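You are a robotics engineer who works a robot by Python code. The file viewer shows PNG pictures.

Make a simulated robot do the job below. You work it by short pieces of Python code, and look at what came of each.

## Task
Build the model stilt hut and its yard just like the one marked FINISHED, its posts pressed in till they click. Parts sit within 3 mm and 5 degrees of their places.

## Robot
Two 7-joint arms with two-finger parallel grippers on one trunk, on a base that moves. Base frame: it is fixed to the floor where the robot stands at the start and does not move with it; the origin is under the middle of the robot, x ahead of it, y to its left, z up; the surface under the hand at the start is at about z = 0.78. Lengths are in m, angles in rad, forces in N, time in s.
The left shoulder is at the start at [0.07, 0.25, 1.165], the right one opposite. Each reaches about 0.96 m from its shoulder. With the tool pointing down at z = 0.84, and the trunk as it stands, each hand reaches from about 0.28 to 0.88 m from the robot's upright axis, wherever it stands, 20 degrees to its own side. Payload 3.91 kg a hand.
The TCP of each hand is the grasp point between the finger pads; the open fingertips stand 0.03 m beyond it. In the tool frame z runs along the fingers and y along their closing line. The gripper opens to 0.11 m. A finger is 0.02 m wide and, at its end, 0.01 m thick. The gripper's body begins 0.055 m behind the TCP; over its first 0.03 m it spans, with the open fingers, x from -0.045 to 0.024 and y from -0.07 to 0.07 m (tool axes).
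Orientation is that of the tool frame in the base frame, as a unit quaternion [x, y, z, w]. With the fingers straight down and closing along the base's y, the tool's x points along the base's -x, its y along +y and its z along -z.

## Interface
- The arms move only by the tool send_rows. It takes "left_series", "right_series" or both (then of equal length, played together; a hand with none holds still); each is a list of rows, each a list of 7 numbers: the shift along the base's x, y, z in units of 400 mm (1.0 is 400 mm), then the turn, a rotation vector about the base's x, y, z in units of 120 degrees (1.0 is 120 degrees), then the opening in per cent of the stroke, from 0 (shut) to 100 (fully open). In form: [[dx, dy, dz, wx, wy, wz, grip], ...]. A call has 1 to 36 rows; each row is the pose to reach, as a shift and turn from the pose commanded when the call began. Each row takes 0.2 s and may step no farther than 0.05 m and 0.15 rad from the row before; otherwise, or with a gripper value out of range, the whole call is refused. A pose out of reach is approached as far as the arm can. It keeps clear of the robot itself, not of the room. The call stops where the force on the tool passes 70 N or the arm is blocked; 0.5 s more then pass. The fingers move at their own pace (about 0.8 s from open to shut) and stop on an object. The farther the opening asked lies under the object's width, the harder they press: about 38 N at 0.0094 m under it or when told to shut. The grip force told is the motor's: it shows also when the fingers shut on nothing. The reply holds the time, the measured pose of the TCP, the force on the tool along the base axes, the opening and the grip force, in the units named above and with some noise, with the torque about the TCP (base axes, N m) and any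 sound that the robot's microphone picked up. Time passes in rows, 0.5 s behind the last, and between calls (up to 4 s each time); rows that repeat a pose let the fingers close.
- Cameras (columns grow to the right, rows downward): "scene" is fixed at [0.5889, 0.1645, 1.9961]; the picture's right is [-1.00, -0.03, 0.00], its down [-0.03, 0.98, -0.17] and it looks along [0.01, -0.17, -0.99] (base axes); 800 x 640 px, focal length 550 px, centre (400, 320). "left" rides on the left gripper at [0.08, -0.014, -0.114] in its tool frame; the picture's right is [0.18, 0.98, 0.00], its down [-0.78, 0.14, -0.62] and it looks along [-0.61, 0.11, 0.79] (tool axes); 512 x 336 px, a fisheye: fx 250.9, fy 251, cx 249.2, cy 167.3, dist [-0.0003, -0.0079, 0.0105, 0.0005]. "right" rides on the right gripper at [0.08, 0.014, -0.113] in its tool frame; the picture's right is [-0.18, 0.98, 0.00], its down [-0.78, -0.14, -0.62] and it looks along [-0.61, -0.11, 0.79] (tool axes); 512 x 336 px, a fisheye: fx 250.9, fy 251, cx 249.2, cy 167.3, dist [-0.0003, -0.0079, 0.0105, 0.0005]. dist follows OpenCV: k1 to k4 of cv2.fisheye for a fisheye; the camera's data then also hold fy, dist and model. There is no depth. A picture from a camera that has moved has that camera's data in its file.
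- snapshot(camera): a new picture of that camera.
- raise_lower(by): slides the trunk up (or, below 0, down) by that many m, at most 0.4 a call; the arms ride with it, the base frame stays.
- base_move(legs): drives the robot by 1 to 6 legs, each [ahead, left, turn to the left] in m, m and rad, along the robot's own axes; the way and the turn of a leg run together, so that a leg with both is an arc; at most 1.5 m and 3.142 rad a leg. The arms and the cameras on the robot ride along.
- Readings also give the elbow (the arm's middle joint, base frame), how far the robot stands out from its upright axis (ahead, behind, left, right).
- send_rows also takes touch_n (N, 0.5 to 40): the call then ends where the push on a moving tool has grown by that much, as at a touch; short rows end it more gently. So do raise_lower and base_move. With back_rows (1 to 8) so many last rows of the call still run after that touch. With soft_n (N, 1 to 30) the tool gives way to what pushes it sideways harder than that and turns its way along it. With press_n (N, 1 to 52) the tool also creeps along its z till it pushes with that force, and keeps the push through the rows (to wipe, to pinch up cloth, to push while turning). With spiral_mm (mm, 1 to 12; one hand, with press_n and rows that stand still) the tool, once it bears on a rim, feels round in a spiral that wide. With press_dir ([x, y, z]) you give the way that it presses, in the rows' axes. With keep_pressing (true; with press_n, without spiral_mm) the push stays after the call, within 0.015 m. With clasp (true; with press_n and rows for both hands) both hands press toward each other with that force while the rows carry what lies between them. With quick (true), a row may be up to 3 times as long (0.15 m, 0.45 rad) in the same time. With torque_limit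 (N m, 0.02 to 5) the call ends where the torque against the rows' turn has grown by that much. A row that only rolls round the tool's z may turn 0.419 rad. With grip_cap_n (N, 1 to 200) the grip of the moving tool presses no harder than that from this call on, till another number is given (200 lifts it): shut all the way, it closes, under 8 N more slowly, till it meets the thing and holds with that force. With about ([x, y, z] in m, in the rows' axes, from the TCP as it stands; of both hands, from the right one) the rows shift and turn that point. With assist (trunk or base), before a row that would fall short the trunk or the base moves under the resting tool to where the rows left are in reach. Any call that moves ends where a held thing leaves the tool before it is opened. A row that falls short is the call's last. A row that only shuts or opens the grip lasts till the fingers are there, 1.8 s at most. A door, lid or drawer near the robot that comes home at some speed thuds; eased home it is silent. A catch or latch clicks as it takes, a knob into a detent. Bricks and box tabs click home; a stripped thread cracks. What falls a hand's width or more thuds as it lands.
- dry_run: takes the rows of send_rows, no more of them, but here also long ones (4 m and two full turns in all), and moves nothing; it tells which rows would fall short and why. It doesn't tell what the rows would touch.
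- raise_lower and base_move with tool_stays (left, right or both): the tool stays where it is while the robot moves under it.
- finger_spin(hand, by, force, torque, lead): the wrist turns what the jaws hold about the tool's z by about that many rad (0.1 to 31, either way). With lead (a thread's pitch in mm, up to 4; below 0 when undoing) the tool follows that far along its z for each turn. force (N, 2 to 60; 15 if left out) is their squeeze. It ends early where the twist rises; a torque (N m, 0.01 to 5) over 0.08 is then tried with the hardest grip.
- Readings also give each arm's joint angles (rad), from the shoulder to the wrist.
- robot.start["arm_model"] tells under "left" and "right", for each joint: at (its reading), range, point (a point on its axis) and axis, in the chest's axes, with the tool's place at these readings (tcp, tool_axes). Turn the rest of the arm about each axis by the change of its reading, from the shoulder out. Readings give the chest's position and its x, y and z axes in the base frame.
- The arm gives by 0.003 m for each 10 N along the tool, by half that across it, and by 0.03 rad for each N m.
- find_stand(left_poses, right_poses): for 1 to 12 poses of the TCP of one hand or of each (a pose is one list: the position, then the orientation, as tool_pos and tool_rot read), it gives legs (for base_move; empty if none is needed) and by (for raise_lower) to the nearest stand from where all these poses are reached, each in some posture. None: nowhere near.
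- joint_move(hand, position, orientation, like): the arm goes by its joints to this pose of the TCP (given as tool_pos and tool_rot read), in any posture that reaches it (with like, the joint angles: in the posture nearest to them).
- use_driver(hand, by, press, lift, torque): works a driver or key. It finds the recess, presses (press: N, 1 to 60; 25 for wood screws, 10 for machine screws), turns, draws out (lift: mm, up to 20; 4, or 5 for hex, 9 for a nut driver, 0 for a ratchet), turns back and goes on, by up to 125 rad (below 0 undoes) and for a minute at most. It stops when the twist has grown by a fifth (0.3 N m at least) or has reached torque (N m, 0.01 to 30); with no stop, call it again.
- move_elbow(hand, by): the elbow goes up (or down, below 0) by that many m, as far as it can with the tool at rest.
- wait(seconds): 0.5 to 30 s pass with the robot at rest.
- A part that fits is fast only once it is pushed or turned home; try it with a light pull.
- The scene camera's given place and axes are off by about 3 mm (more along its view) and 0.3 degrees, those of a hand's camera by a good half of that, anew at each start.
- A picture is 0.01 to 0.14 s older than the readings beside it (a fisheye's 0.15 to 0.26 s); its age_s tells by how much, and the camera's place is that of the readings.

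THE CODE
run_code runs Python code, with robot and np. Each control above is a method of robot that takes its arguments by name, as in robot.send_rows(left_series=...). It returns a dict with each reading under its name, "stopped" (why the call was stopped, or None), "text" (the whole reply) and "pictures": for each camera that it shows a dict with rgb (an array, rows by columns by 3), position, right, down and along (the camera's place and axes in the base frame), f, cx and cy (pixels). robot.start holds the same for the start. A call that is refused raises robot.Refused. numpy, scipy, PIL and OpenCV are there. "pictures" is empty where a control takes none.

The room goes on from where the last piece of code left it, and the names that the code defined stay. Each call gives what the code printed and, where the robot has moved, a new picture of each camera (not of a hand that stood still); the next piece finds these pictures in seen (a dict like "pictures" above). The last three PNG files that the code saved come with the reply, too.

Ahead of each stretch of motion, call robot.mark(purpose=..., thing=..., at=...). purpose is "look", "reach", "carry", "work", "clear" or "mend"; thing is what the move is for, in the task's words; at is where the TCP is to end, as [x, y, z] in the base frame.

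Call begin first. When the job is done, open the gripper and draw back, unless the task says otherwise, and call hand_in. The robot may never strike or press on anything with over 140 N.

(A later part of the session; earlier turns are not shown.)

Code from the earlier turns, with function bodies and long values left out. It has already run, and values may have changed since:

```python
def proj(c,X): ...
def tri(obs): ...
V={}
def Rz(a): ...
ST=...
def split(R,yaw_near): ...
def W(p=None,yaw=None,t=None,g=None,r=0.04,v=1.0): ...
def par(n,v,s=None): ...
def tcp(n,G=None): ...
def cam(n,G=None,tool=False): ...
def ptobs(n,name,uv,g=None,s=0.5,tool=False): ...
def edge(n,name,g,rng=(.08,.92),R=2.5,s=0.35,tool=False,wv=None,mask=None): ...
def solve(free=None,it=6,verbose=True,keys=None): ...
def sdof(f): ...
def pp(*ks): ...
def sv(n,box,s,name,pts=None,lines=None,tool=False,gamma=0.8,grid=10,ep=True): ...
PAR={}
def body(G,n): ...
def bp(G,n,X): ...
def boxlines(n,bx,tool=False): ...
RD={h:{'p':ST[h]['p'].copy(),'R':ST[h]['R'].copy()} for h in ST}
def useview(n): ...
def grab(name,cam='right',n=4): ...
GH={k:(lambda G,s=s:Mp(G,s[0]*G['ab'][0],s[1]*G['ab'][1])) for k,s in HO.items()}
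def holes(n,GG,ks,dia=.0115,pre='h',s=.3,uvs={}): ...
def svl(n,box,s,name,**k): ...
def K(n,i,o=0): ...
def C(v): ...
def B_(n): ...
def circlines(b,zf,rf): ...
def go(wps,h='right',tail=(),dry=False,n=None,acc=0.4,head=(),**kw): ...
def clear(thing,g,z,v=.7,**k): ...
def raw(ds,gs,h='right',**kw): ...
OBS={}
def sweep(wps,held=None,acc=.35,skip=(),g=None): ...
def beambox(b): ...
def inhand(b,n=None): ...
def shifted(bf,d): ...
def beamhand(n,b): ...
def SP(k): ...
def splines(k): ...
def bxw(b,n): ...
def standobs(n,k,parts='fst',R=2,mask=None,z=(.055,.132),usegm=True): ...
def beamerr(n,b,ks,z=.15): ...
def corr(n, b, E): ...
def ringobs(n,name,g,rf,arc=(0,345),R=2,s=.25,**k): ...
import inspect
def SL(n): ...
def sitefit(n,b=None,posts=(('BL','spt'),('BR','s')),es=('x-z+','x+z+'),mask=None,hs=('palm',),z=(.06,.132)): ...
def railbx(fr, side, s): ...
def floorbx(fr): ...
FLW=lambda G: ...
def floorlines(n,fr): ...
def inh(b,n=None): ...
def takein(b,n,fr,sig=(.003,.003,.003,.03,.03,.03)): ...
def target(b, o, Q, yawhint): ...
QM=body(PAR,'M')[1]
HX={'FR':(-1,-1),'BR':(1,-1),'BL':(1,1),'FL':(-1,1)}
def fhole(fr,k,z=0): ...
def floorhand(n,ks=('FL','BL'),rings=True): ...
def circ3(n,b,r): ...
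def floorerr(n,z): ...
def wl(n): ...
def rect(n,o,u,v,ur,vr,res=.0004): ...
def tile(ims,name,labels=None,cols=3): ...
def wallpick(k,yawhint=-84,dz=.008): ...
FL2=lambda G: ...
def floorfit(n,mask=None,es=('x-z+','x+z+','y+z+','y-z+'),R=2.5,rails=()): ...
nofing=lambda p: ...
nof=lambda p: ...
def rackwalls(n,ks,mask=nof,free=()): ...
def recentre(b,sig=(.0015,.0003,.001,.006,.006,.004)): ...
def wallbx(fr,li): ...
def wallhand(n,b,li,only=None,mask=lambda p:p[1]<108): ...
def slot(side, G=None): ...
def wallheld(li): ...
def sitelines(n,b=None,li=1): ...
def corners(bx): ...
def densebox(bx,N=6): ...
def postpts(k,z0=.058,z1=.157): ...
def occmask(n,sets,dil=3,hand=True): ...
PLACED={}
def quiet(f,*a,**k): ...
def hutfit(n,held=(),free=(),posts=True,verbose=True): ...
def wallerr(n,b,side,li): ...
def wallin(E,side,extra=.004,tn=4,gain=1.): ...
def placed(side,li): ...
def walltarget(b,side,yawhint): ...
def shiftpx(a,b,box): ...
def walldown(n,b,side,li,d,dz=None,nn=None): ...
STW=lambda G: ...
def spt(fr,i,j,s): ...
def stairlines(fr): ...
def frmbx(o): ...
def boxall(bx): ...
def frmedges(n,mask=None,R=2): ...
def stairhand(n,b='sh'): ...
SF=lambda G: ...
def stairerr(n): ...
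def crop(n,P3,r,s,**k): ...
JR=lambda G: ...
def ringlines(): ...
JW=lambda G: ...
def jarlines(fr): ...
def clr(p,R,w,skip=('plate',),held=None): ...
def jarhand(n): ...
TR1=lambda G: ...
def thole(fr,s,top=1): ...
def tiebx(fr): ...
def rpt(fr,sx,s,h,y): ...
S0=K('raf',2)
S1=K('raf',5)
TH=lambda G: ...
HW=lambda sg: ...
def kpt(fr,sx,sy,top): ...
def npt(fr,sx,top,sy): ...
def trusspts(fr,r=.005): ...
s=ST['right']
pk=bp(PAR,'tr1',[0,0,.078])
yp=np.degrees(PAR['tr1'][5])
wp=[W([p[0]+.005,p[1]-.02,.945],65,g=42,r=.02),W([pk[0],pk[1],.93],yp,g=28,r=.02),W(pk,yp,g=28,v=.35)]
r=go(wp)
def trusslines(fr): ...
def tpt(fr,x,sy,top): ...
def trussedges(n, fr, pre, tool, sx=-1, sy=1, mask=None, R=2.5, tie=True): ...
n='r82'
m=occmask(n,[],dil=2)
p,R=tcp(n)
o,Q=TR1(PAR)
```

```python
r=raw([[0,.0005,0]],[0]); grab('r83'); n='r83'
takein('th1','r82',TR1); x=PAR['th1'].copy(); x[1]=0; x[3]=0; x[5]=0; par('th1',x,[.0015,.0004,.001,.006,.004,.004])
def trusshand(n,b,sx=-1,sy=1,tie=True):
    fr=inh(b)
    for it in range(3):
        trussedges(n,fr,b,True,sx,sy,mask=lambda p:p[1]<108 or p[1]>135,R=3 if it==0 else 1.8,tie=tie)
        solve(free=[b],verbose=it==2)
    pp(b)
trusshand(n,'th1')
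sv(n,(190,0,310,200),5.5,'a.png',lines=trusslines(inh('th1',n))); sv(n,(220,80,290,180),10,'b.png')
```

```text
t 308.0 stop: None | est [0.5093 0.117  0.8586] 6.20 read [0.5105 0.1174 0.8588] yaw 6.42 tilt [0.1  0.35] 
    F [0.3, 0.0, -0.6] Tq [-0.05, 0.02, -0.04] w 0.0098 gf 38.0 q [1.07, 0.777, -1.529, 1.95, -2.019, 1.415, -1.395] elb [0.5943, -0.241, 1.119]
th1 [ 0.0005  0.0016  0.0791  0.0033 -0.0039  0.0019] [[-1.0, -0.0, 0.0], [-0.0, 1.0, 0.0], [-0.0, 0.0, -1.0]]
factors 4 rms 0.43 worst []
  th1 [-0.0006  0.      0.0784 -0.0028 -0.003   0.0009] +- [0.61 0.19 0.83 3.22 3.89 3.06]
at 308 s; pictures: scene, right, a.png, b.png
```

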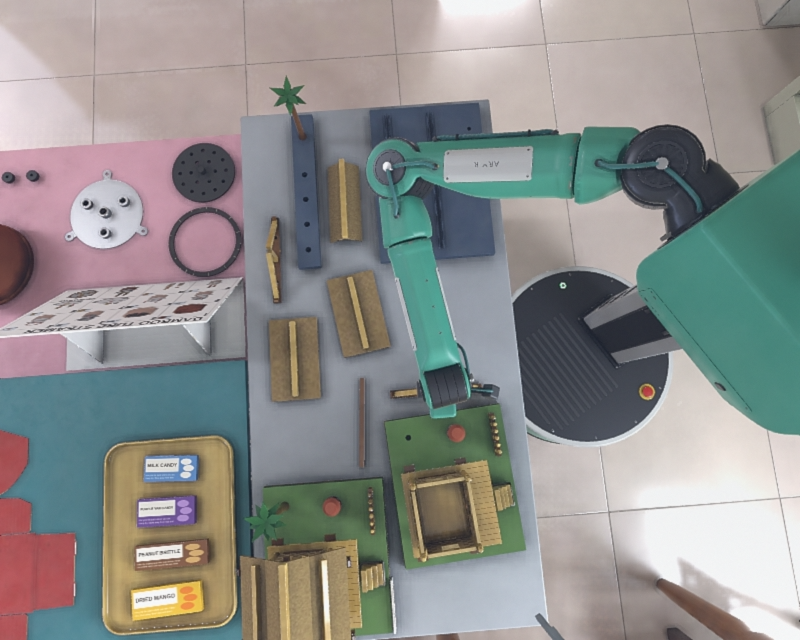

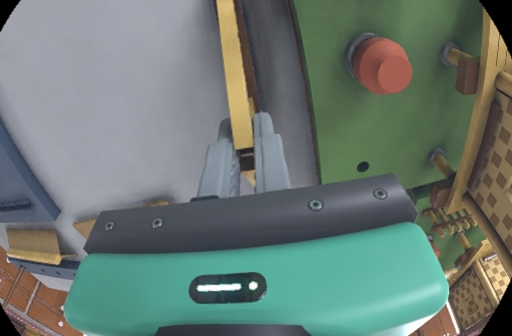

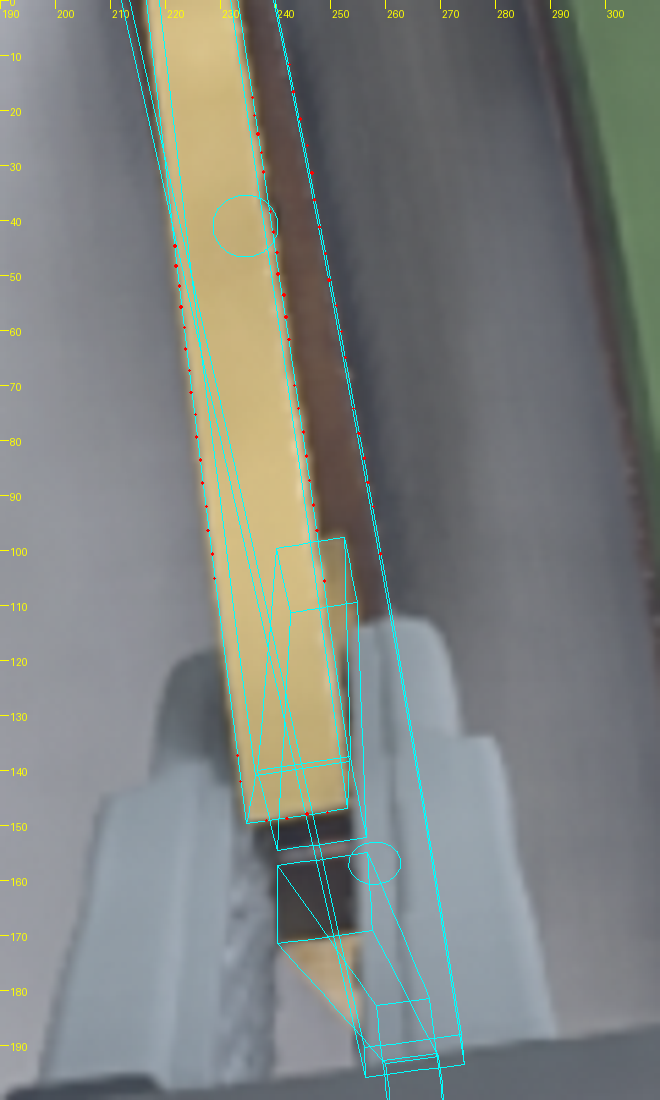

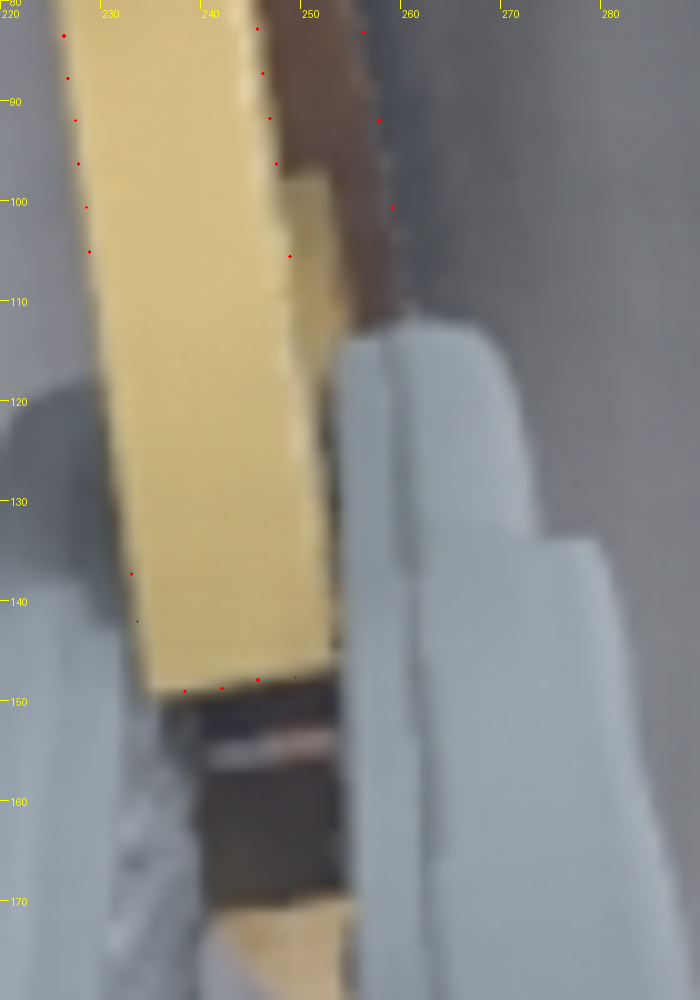

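```python
def kbase(n,fr,pre,tool,sx=-1,sy=1):
    quiet(edge,n,pre+'kb2',lambda G:(fr(G)[0]+fr(G)[1]@np.array([sx*G['king'][0],sy*.0012,G['tie'][2]]),fr(G)[0]+fr(G)[1]@np.array([sx*G['king'][0],sy*.0045,G['tie'][2]])),R=2,s=.3,tool=tool,rng=(.1,.9))
ptobs('r83','th1kb',(252.9,97.0),kpt(inh('th1'),-1,1,0),.4,tool=True); solve(free=['th1']); pp('th1')
OBS.pop('truss1')
def TS(side):
    a,b=('FL','BL') if side=='L' else ('FR','BR')
    def f(G):
        pa=shifted(SP(a),[0,0,G['pd'][5]])(G)[0]; pb=shifted(SP(b),[0,0,G['pd'][5]])(G)[0]; d=pb-pa
        return (pa+pb)/2,Rz(np.degrees(np.arctan2(d[1],d[0])))
    return f
print(TS('L')(PAR)[0],np.degrees(np.arctan2(*TS('L')(PAR)[1][[1,0],0])))
tg,ty,tt=target('th1',*TS('L')(PAR),10); print(tg,ty,tt); tg[2]+=.0148+.005; s=ST['right']; p=s['p'].copy()
wp=[W([p[0],p[1],.88],s['yaw'],v=.4,r=.01),W([p[0],p[1]+.01,.98],s['yaw'],v=.8,r=.04),W([.50,.21,1.085],9,r=.05),W([tg[0],tg[1],1.08],ty,r=.02),W(tg,ty,v=.18)]
heldT=trusspts(inh('th1'))
r=go(wp,dry=True,acc=.35); sweep(wp,heldT,g=.01)
```

```text
factors 5 rms 0.50 worst []
  th1 [-0.0002  0.0001  0.0781 -0.0027 -0.0009  0.0004] +- [0.47 0.17 0.79 3.03 3.28 2.93]
[0.4847 0.4118 0.9463] 10.864493166002559
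[0.4846 0.4118 1.0244] 10.88891921277832 [-0.0028  0.0003  0.    ]
16 rows: every row is in reach
16 rows; nearest: [((0.003, 15), ('held', 'postBL')), ((0.003, 15), ('held', 'postFL')), ((0.024, 15), ('held', 'wallB')), ((0.024, 15), ('held', 'wallF')), ((0.024, 15), ('held', 'wallL')), ((0.029, 1), ('held', 'plate')), ((0.041, 2), ('held', 'fence')), ((0.041, 8), ('held', 'postBR')), ((0.041, 8), ('held', 'postFR')), ((0.042, 0), ('hand', 'plate'))]
at 308 s; pictures: scene
```

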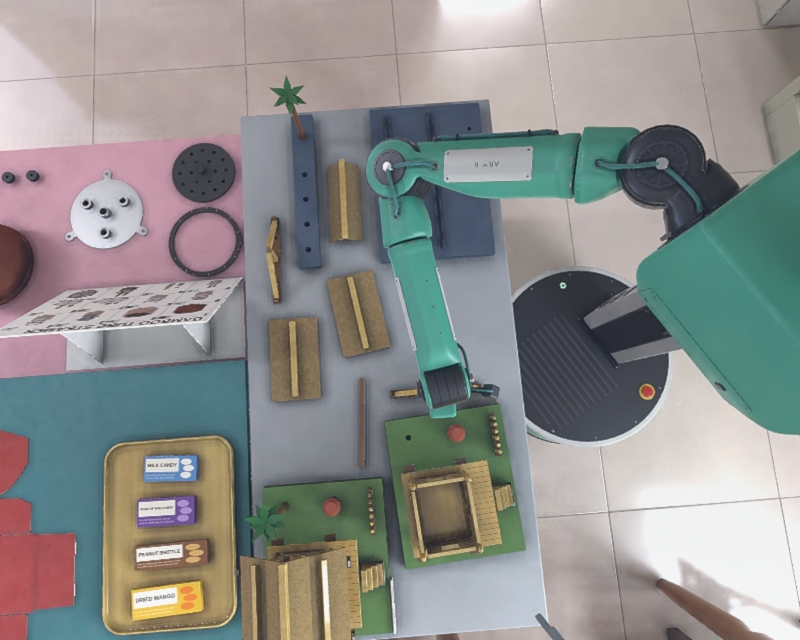

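```python
robot.mark(purpose='carry',thing='first roof truss',at=[float(tg[0]),float(tg[1]),1.024])
r=go(wp,acc=.35,tail=[0]); grab('r84'); grab('l84','left'); n='r84'
trusshand(n,'th1',tie=False)
def trusshull(fr):
    o,Q=fr(PAR); return [densebox(tiebx(fr)),np.array([o+Q@np.array([x,y,z]) for y in(-.005,.005) for x,z in((-.1,0),(-.1,.022),(-.008,.083),(.008,.083),(.1,.022),(.1,0))])]
hutfit(n,trusshull(inh('th1',n)),free=['fl2'])
def trusserr(n,b,side,z=.156):
    out=[]; fr=inh(b,n); flip=1 if fr(PAR)[1][:,0]@QM[:,0]>0 else -1
    for s_,k in((-1,'F'+side),(1,'B'+side)):
        y,sd=sdof(lambda G:body(G,'M')[1].T@(thole(fr,s_*flip,0)(G)[0]-shifted(SP(k),[0,0,z])(G)[0])); print(k,(y*1000).round(2),(sd*1000).round(2)); out.append(y)
    print('tcp',tcp(n)[0],'est',ST['right']['p'],split(tcp(n)[1],ST['right']['yaw']),ST['right']['yaw']); return np.array(out)
E=trusserr(n,'th1','L'); print(PAR['po'])
L=trusslines(inh('th1',n))+sum([splines(k) for k in HX],[])
sv(n,(80,0,330,200),4.3,'a.png',lines=L+sum([boxlines(n,b) for b in PLACED.values()],[]))
svl('l84',(150,80,310,190),7,'b.png',lines=L); svl('l84',(150,80,310,190),7,'c.png')
```

```text
grip [0, 0, 0, 0, 0, 0, 0, 0, 0, 0, 0, 0, 0, 0, 0, 0, 0]
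t 311.6 stop: None | est [0.4846 0.4118 1.0442] 10.89 read [0.4846 0.4135 1.0452] yaw 10.90 tilt [-0.02  0.23] 
    F [-0.5, 0.0, 0.3] Tq [-0.01, 0.0, 0.0] w 0.0098 gf 38.2 q [1.435, 0.072, -1.422, 1.223, -1.745, 1.651, -1.539] elb [0.5422, 0.0417, 1.213]
factors 8 rms 0.45 worst []
  th1 [-0.0001  0.0001  0.0779 -0.0031 -0.001   0.0008] +- [0.45 0.17 0.76 2.81 3.25 2.69]
factors 50 rms 0.72 worst [(('r51', 'fl2:x-z+'), 2.0), (('r56', 'fl2:y-z+'), 1.7), (('r66', 'fl2:y+z+'), 1.6), (('r56', 'fl2:x+z+'), 1.6)]
FL [-0.29  1.02  6.59] [0.27 0.23 0.35]
BL [-0.37  0.68  6.32] [0.27 0.23 0.36]
tcp [0.4845 0.4125 1.0453] est [0.4846 0.4118 1.0442] (np.float64(10.77266843272662), array([-0.0017,  0.0033,  0.    ])) 10.888919212778317
[-0.0001 -0.      0.      0.0005  0.0002  0.0003  0.0001 -0.0005]
at 312 s; pictures: scene, right, a.png, b.png, c.png
```

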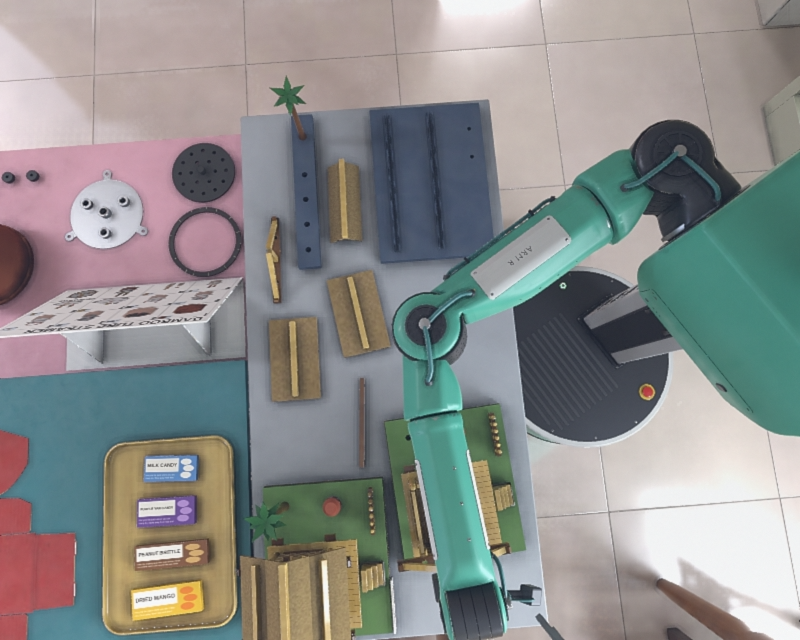

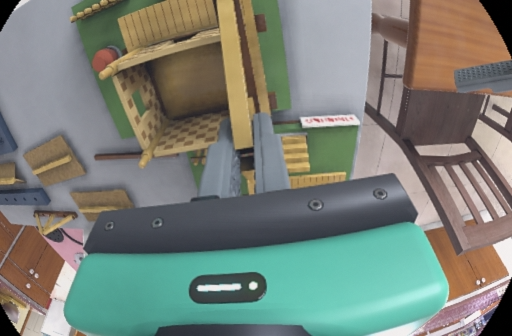

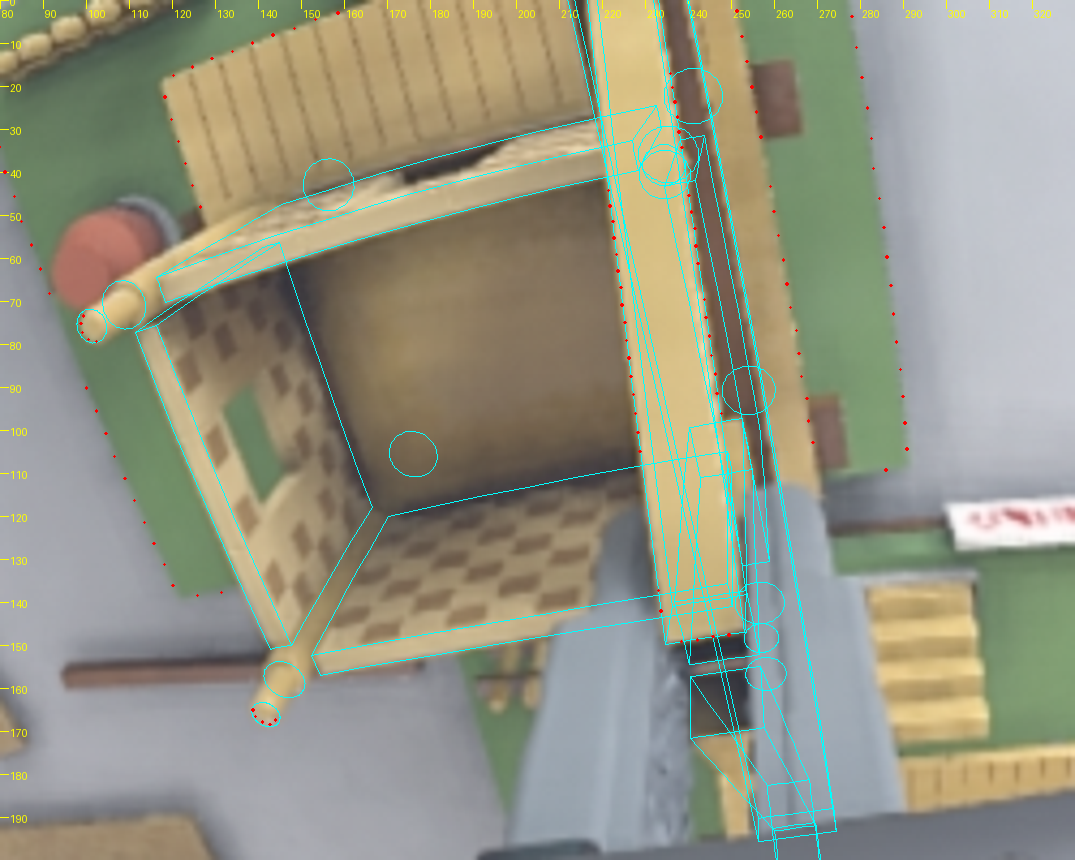

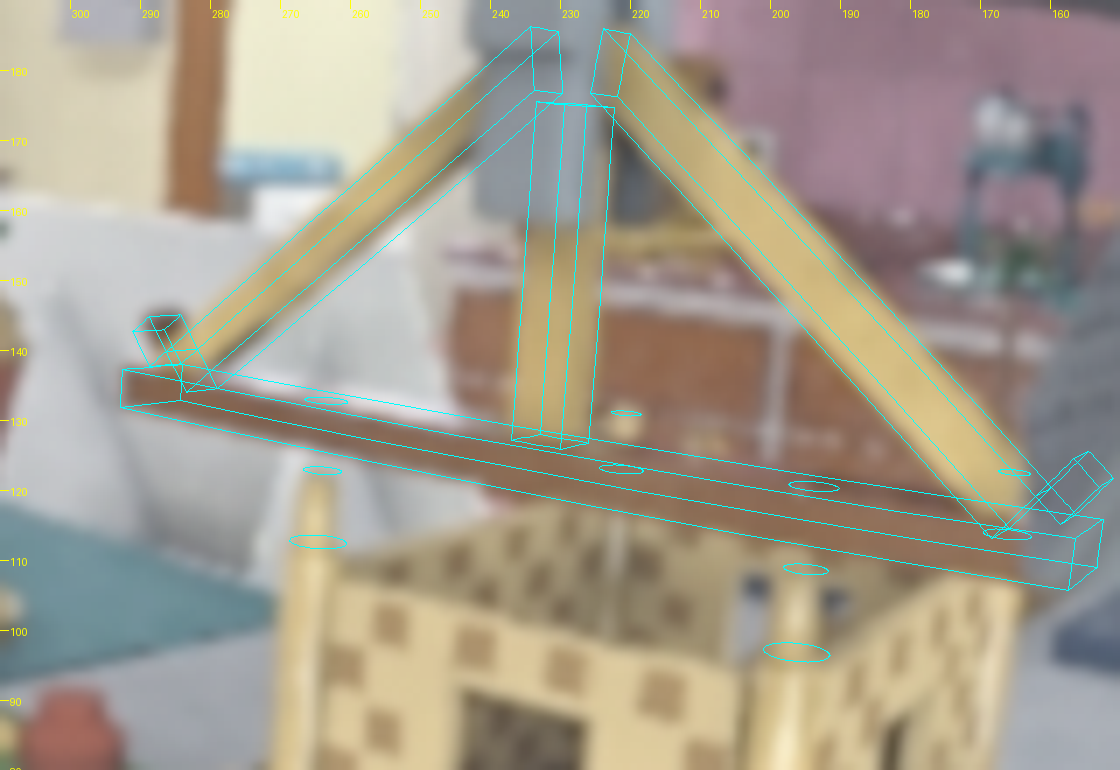

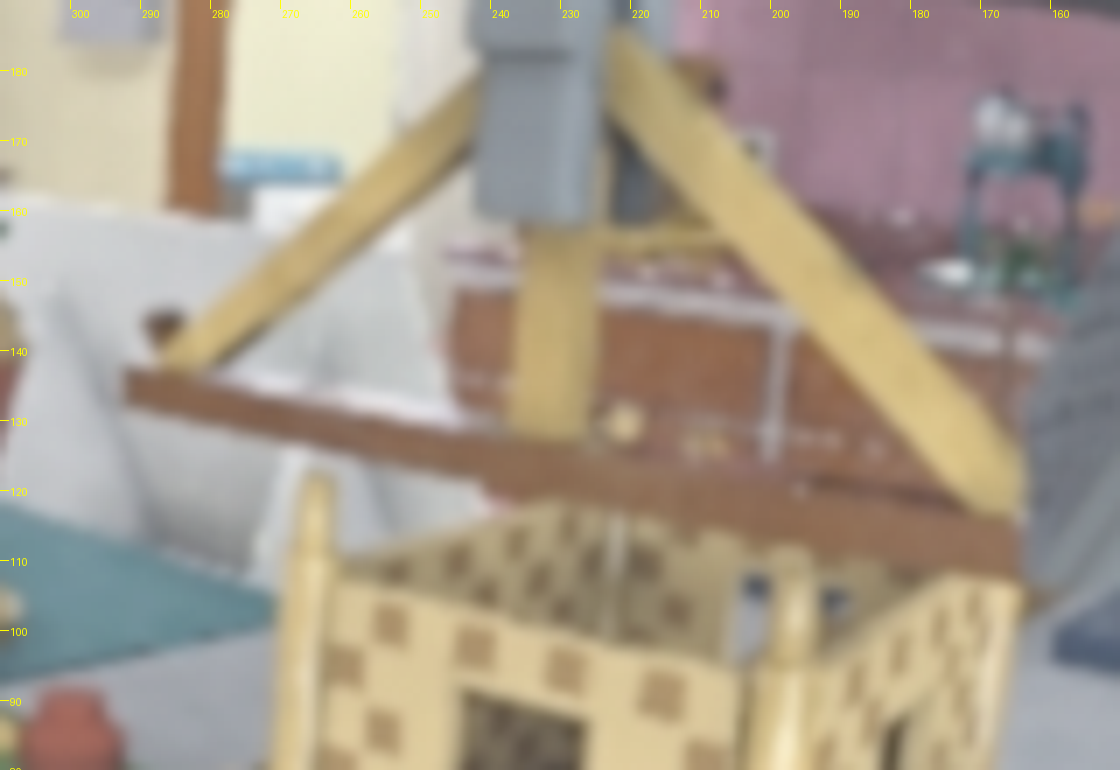

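```python
s=ST['right']; p=s['p'].copy(); q=p+QM@np.array([.0003,-.0003,-.004]); t=s['t']; yaw=s['yaw']+.15
r=go([W(q,yaw,t=t,v=.03)],touch_n=2.5); grab('r85'); n='r85'
hutfit(n,trusshull(inh('th1',n)),free=['fl2']); E=trusserr(n,'th1','L')
```

```text
grip [0, 0, 0, 0]
t 312.7 stop: None | est [0.485  0.4116 1.0402] 11.04 read [0.4851 0.4132 1.0419] yaw 10.90 tilt [-0.02  0.23] 
    F [1.0, -0.8, -0.7] Tq [-0.03, -0.01, 0.0] w 0.0098 gf 37.6 q [1.431, 0.073, -1.426, 1.222, -1.749, 1.648, -1.541] elb [0.5426, 0.0431, 1.2111]
factors 53 rms 0.71 worst [(('r51', 'fl2:x-z+'), 2.0), (('r56', 'fl2:y-z+'), 1.7), (('r66', 'fl2:y+z+'), 1.6), (('r56', 'fl2:x+z+'), 1.5)]
FL [0.41 0.78 2.88] [0.26 0.23 0.35]
BL [0.33 0.54 2.57] [0.27 0.23 0.36]
tcp [0.4852 0.4124 1.0416] est [0.485  0.4116 1.0402] (np.float64(10.824698455124901), array([-0.0016,  0.0037,  0.    ])) 11.038919212778318
at 313 s; pictures: scene, right
```

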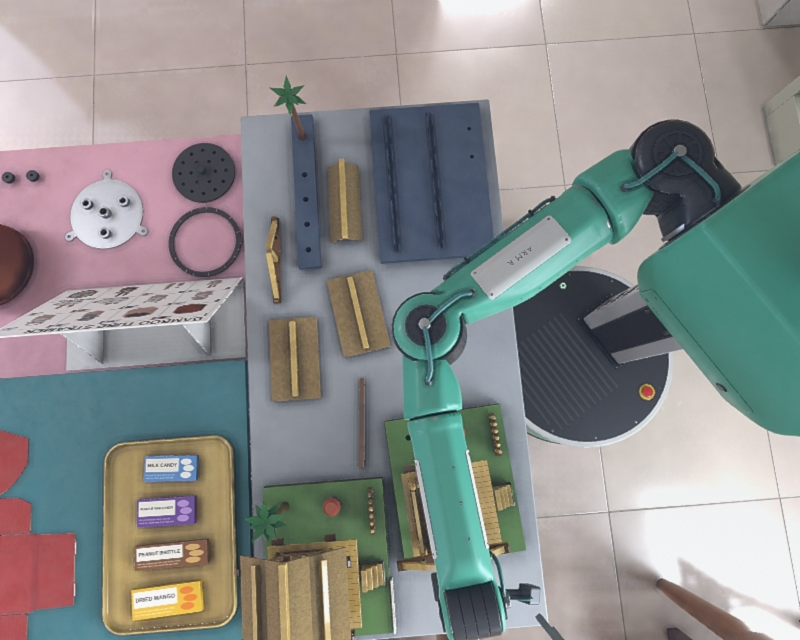

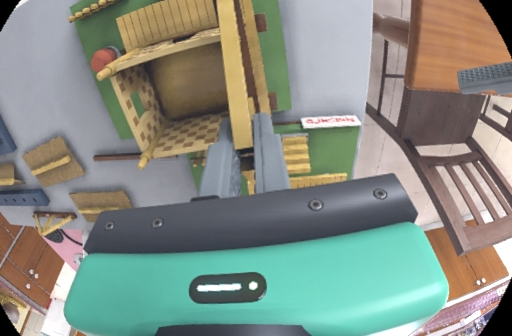

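```python
s=ST['right']; p=s['p'].copy(); q=p+QM@np.array([-.0002,-.0005,0]); t=s['t']; yaw=s['yaw']; z0=RD['right']['p'][2]
r=go([W([q[0],q[1],p[2]-.0012],yaw,t=t,v=.02,r=.0003),W([q[0],q[1],p[2]-.007],yaw,t=t,v=.035,r=.001),W([q[0],q[1],p[2]-.0215],yaw,t=t,v=.055)],touch_n=5); print('went down',z0-RD['right']['p'][2])
grab('r86'); grab('l86','left'); n='r86'
hutfit(n,trusshull(inh('th1',n)),free=['fl2']); E=trusserr(n,'th1','L',.1413)
svl('l86',(150,80,310,190),7,'c.png',lines=trusslines(TS('L')))
```

```text
grip [0, 0, 0, 0, 0, 0, 0, 0, 0, 0, 0]
t 315.6 stop: stopped in row 11 (right hand): the force on the tool changed by as much as was asked; the commanded pose now lies on the row's line, as far along as the tool got | est [0.4841 0.4127 1.0231] 10.90 read [0.4841 0.4127 1.0231] yaw 10.90 tilt [-0.01  0.11] 
    F [1.8, 0.0, 1.5] Tq [0.0, 0.01, -0.02] w 0.0098 gf 38.0 q [1.41, 0.072, -1.442, 1.216, -1.763, 1.623, -1.543] elb [0.5401, 0.0439, 1.2002]
   > stopped in row 11 (right hand): the force on the tool changed by as much as was asked; the commanded pose now lies on the row's line, as far along as the tool got
went down 0.01880000000000015
factors 56 rms 0.73 worst [(('r51', 'fl2:x-z+'), 2.0), (('r86', 'plate:x+z+'), 1.9), (('r56', 'fl2:y-z+'), 1.7), (('r66', 'fl2:y+z+'), 1.6), (('r56', 'fl2:x+z+'), 1.6)]
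FL [-0.23  0.62 -1.31] [0.25 0.21 0.33]
BL [-0.31  0.51 -1.58] [0.25 0.22 0.34]
tcp [0.4845 0.4124 1.0227] est [0.4841 0.4127 1.0231] (np.float64(10.850679203031678), array([-0.0034,  0.003 ,  0.    ])) 10.896952068964643
at 316 s; pictures: scene, right, c.png
```

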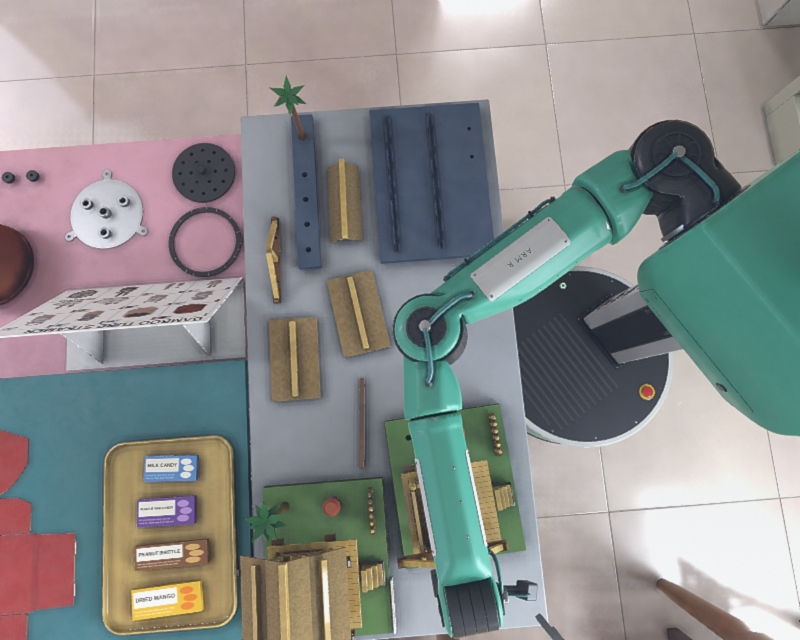

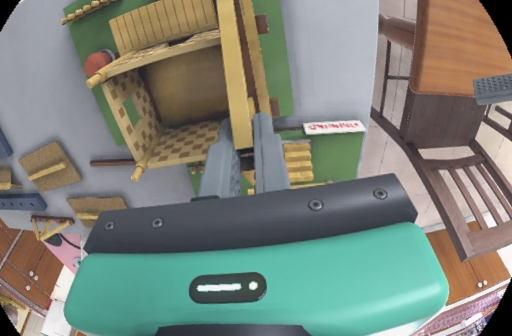

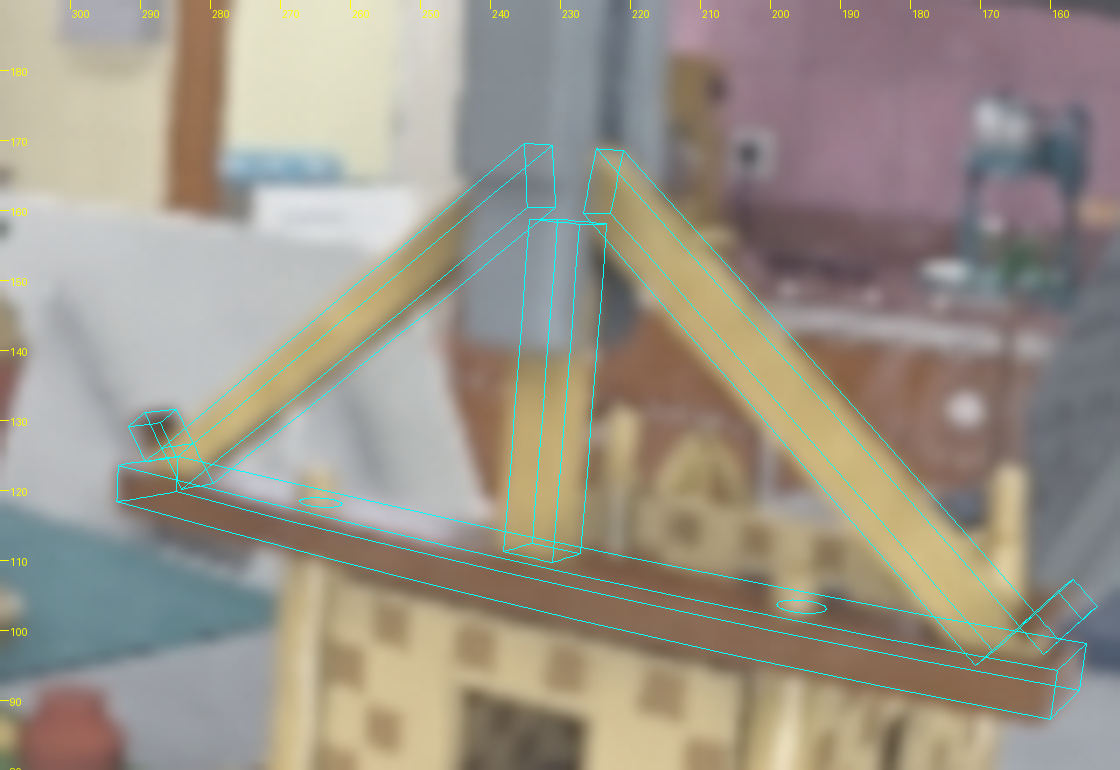

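```python
def TSS(side): return lambda G:(TS(side)(G)[0]+[0,0,-.0013],TS(side)(G)[1])
OBS['trussL']=trusspts(TSS('L'))
par('tr2',[.88,-.168,.7806,0,0,np.radians(97)],[1,1,.0005,.002,.002,1]); TR2=lambda G:body(G,'tr2')
T0=np.array([.88,-.168,.82]); print({n:(proj(cam(n),[T0])[0].round().tolist(),round(float(np.linalg.norm(cam(n)['position']-T0)),2)) for n in V if n[0]=='r' and 0<proj(cam(n),[T0])[0][0]<512 and 0<proj(cam(n),[T0])[0][1]<200})
sv('r8',(230,0,430,200),5,'a.png',ep=False,lines=trusslines(TR2)); sv('r13',(280,0,480,200),5,'b.png',ep=False,lines=trusslines(TR2))
```

```text
{'r8': ([313.0, 71.0], 0.32), 'r9': ([329.0, 96.0], 0.25), 'r12': ([328.0, 26.0], 0.31), 'r13': ([352.0, 41.0], 0.24), 'r16': ([5.0, 195.0], 0.78), 'r26': ([26.0, 192.0], 0.68), 'r30': ([36.0, 164.0], 0.72), 'r31': ([36.0, 168.0], 0.72), 'r33': ([45.0, 165.0], 0.74)}
at 316 s; pictures: a.png, b.png
```

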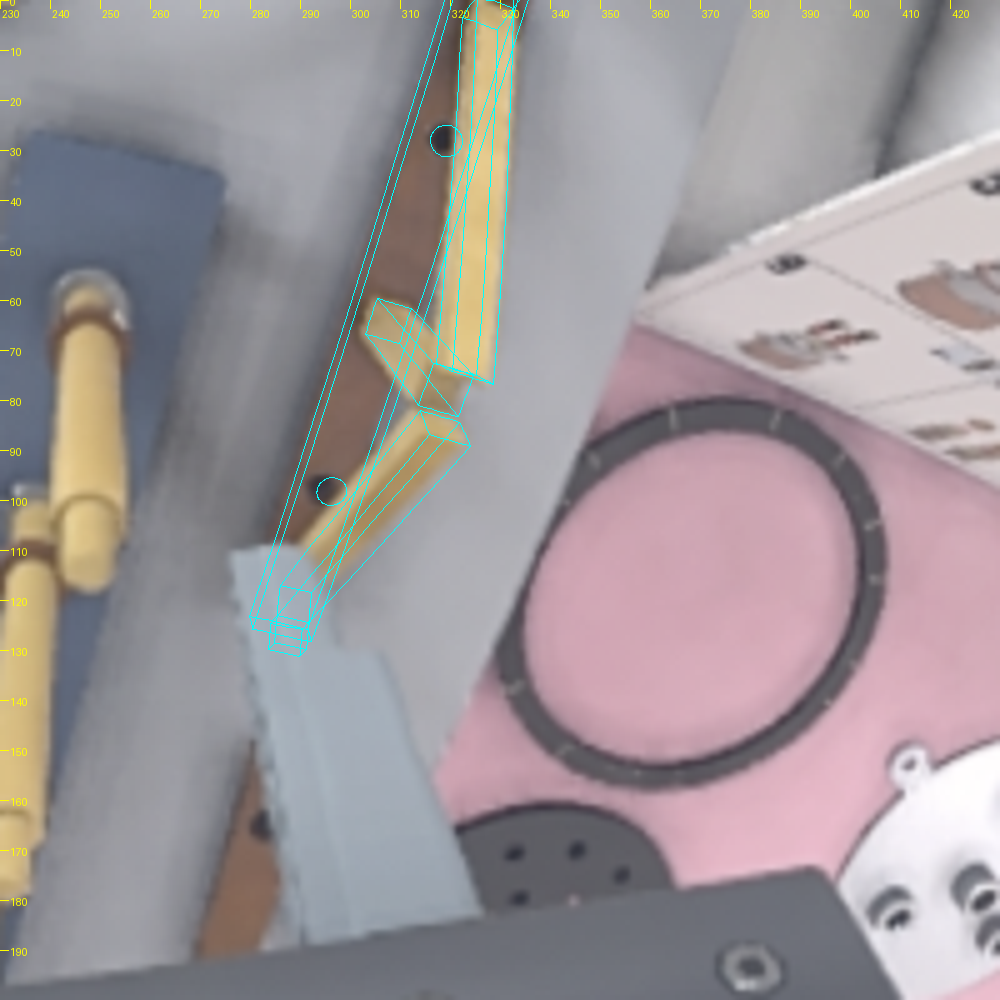

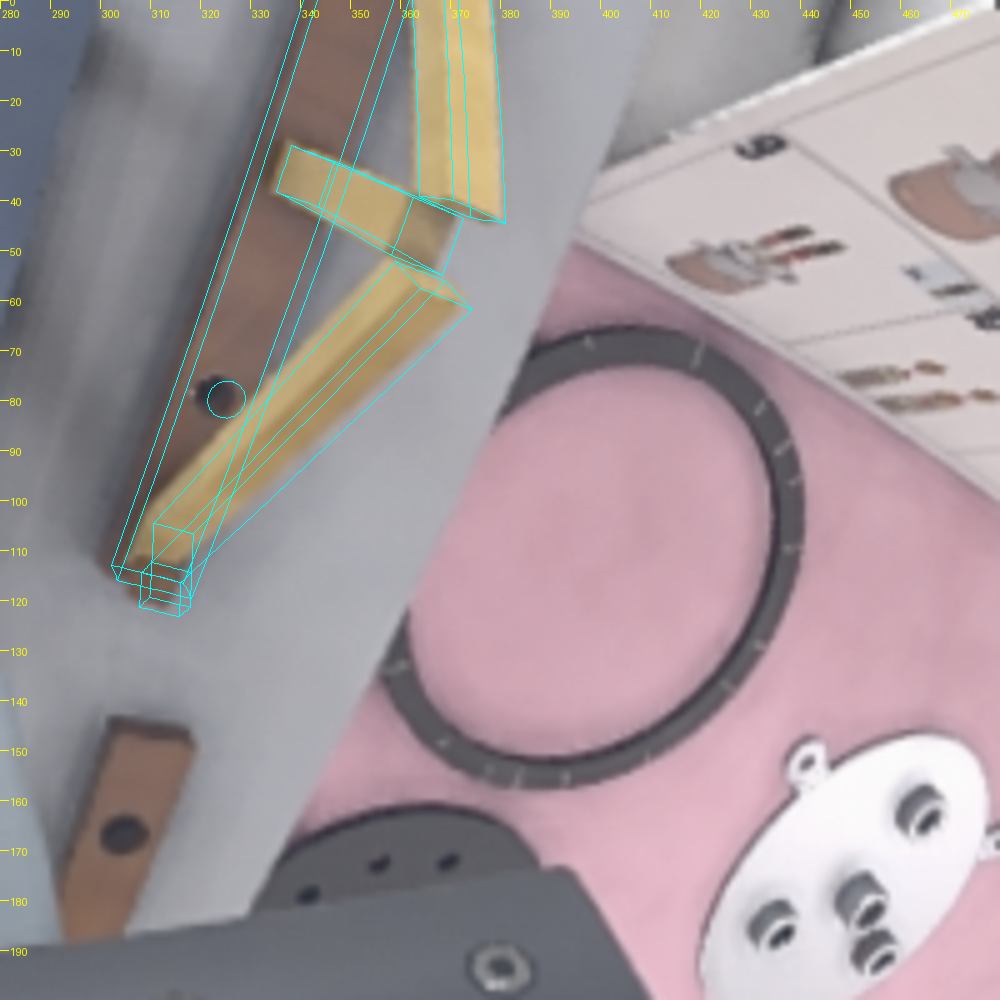

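```python
for n,nm,uv,g in(('r8','a',(319,27.8),lambda G:thole(TR2,1)(G)[0]),('r8','b',(294.7,97.7),lambda G:thole(TR2,-1)(G)[0]),('r13','b',(323,79),lambda G:thole(TR2,-1)(G)[0]),('r13','c',(338,28.3),kpt(TR2,1,1,0)),('r13','d',(334,37.5),kpt(TR2,-1,1,0)),('r13','e',(381,44.3),rpt(TR2,1,S0,0,HW(-1))),('r13','f',(373,61),rpt(TR2,-1,S0,0,HW(-1)))): ptobs(n,'t2'+nm,uv,g,.6)
solve(free=['tr2']); pp('tr2'); print(np.degrees(PAR['tr2'][5]))
B=OBS['board']; print(len(B),B.min(0),B.max(0))
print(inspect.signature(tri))
sv('s37',(150,250,300,390),7,'a.png',pts=B[:,:3],ep=False); sv('r9',(300,0,512,200),5,'b.png',ep=False,pts=B[:,:3]); sv('r52',(440,0,512,140),6,'c.png',ep=False,pts=B[:,:3])
```

```text
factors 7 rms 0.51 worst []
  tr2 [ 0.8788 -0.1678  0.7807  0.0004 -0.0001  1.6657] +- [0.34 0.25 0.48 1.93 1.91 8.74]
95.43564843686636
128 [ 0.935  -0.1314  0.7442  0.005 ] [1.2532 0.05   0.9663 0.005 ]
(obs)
at 316 s; pictures: a.png, b.png, c.png
```

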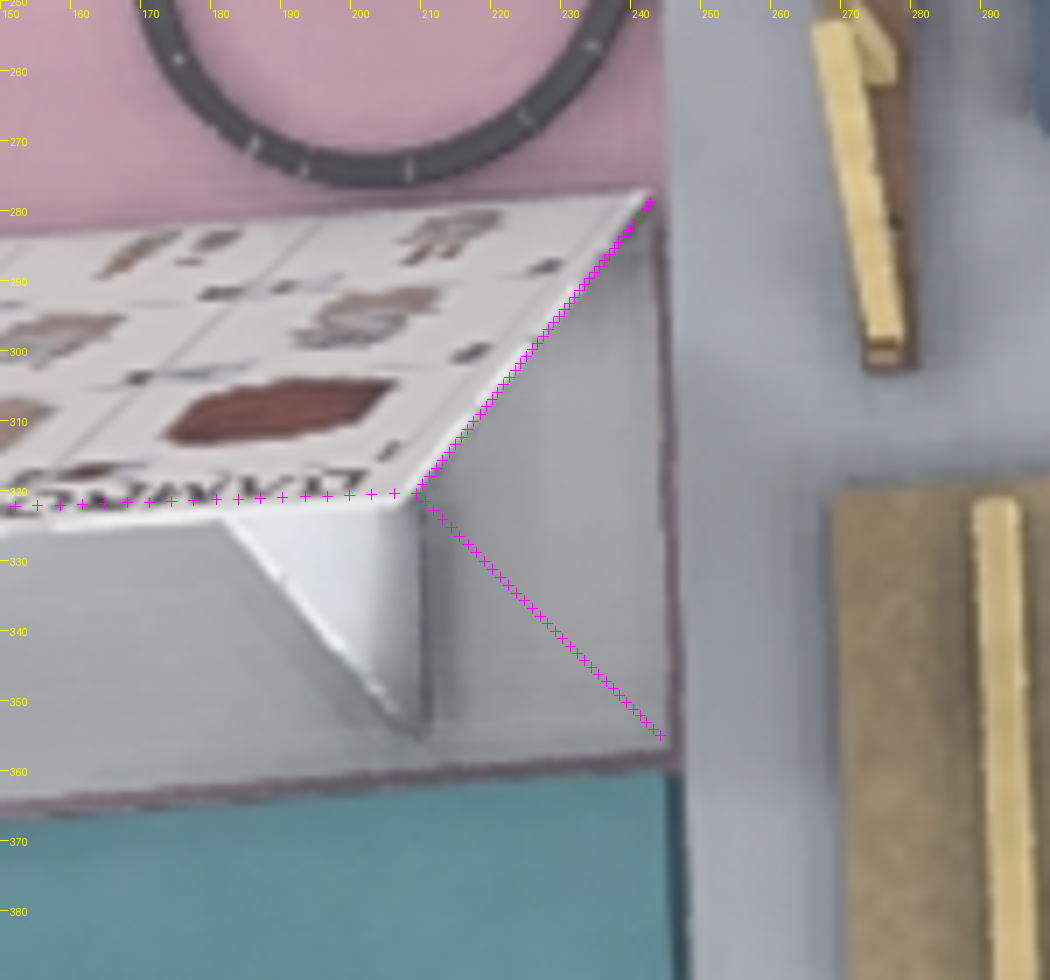

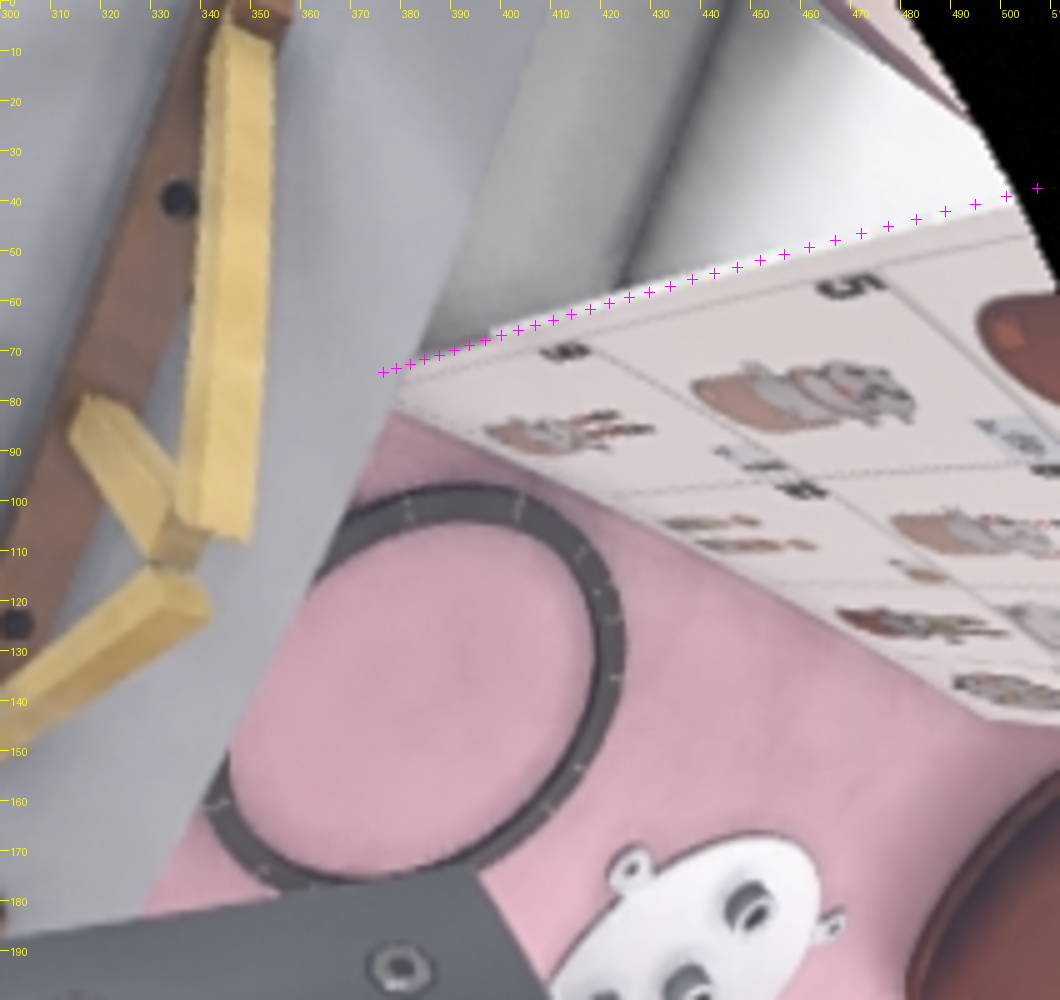

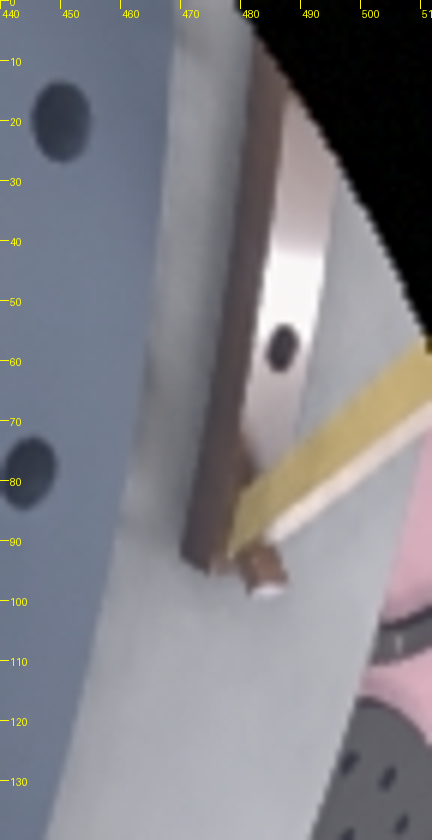

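```python
OBS['truss2']=trusspts(TR2); useview('r86')
r=clear('first roof truss',28,1.075,v=.6,yaw=ST['right']['yaw']); grab('r87'); grab('l87','left')
s=ST['right']; p=s['p'].copy(); pk=bp(PAR,'tr2',[0,0,.078]); yp=np.degrees(PAR['tr2'][5])-180; print(pk,yp)
wp=[W([p[0]+.02,p[1]-.05,1.085],5,g=28,r=.04),W([.70,.08,1.07],-45,r=.1),W([pk[0]-.002,pk[1],.955],yp,g=28,r=.035),W(pk,yp,g=28,v=.3)]
r=go(wp,dry=True); sweep(wp)
svl('l87',(150,80,310,190),7,'c.png',lines=trusslines(TSS('L')))
```

```text
grip [28, 28, 28, 28, 28]
t 317.8 stop: None | est [0.4845 0.4124 1.075 ] 10.85 read [0.484  0.4113 1.0741] yaw 11.25 tilt [-0.36  0.19] 
    F [0.0, -0.8, -1.0] Tq [0.0, -0.02, 0.01] w 0.0306 gf 0.0 q [1.477, 0.075, -1.405, 1.23, -1.712, 1.688, -1.539] elb [0.5449, 0.0447, 1.2264]
[ 0.8788 -0.1678  0.8587] -84.56435156313364
24 rows: every row is in reach
24 rows; nearest: [((0.01, 21), ('hand', 'truss2')), ((0.023, 0), ('hand', 'trussL'))]
at 318 s; pictures: scene, right, c.png
```

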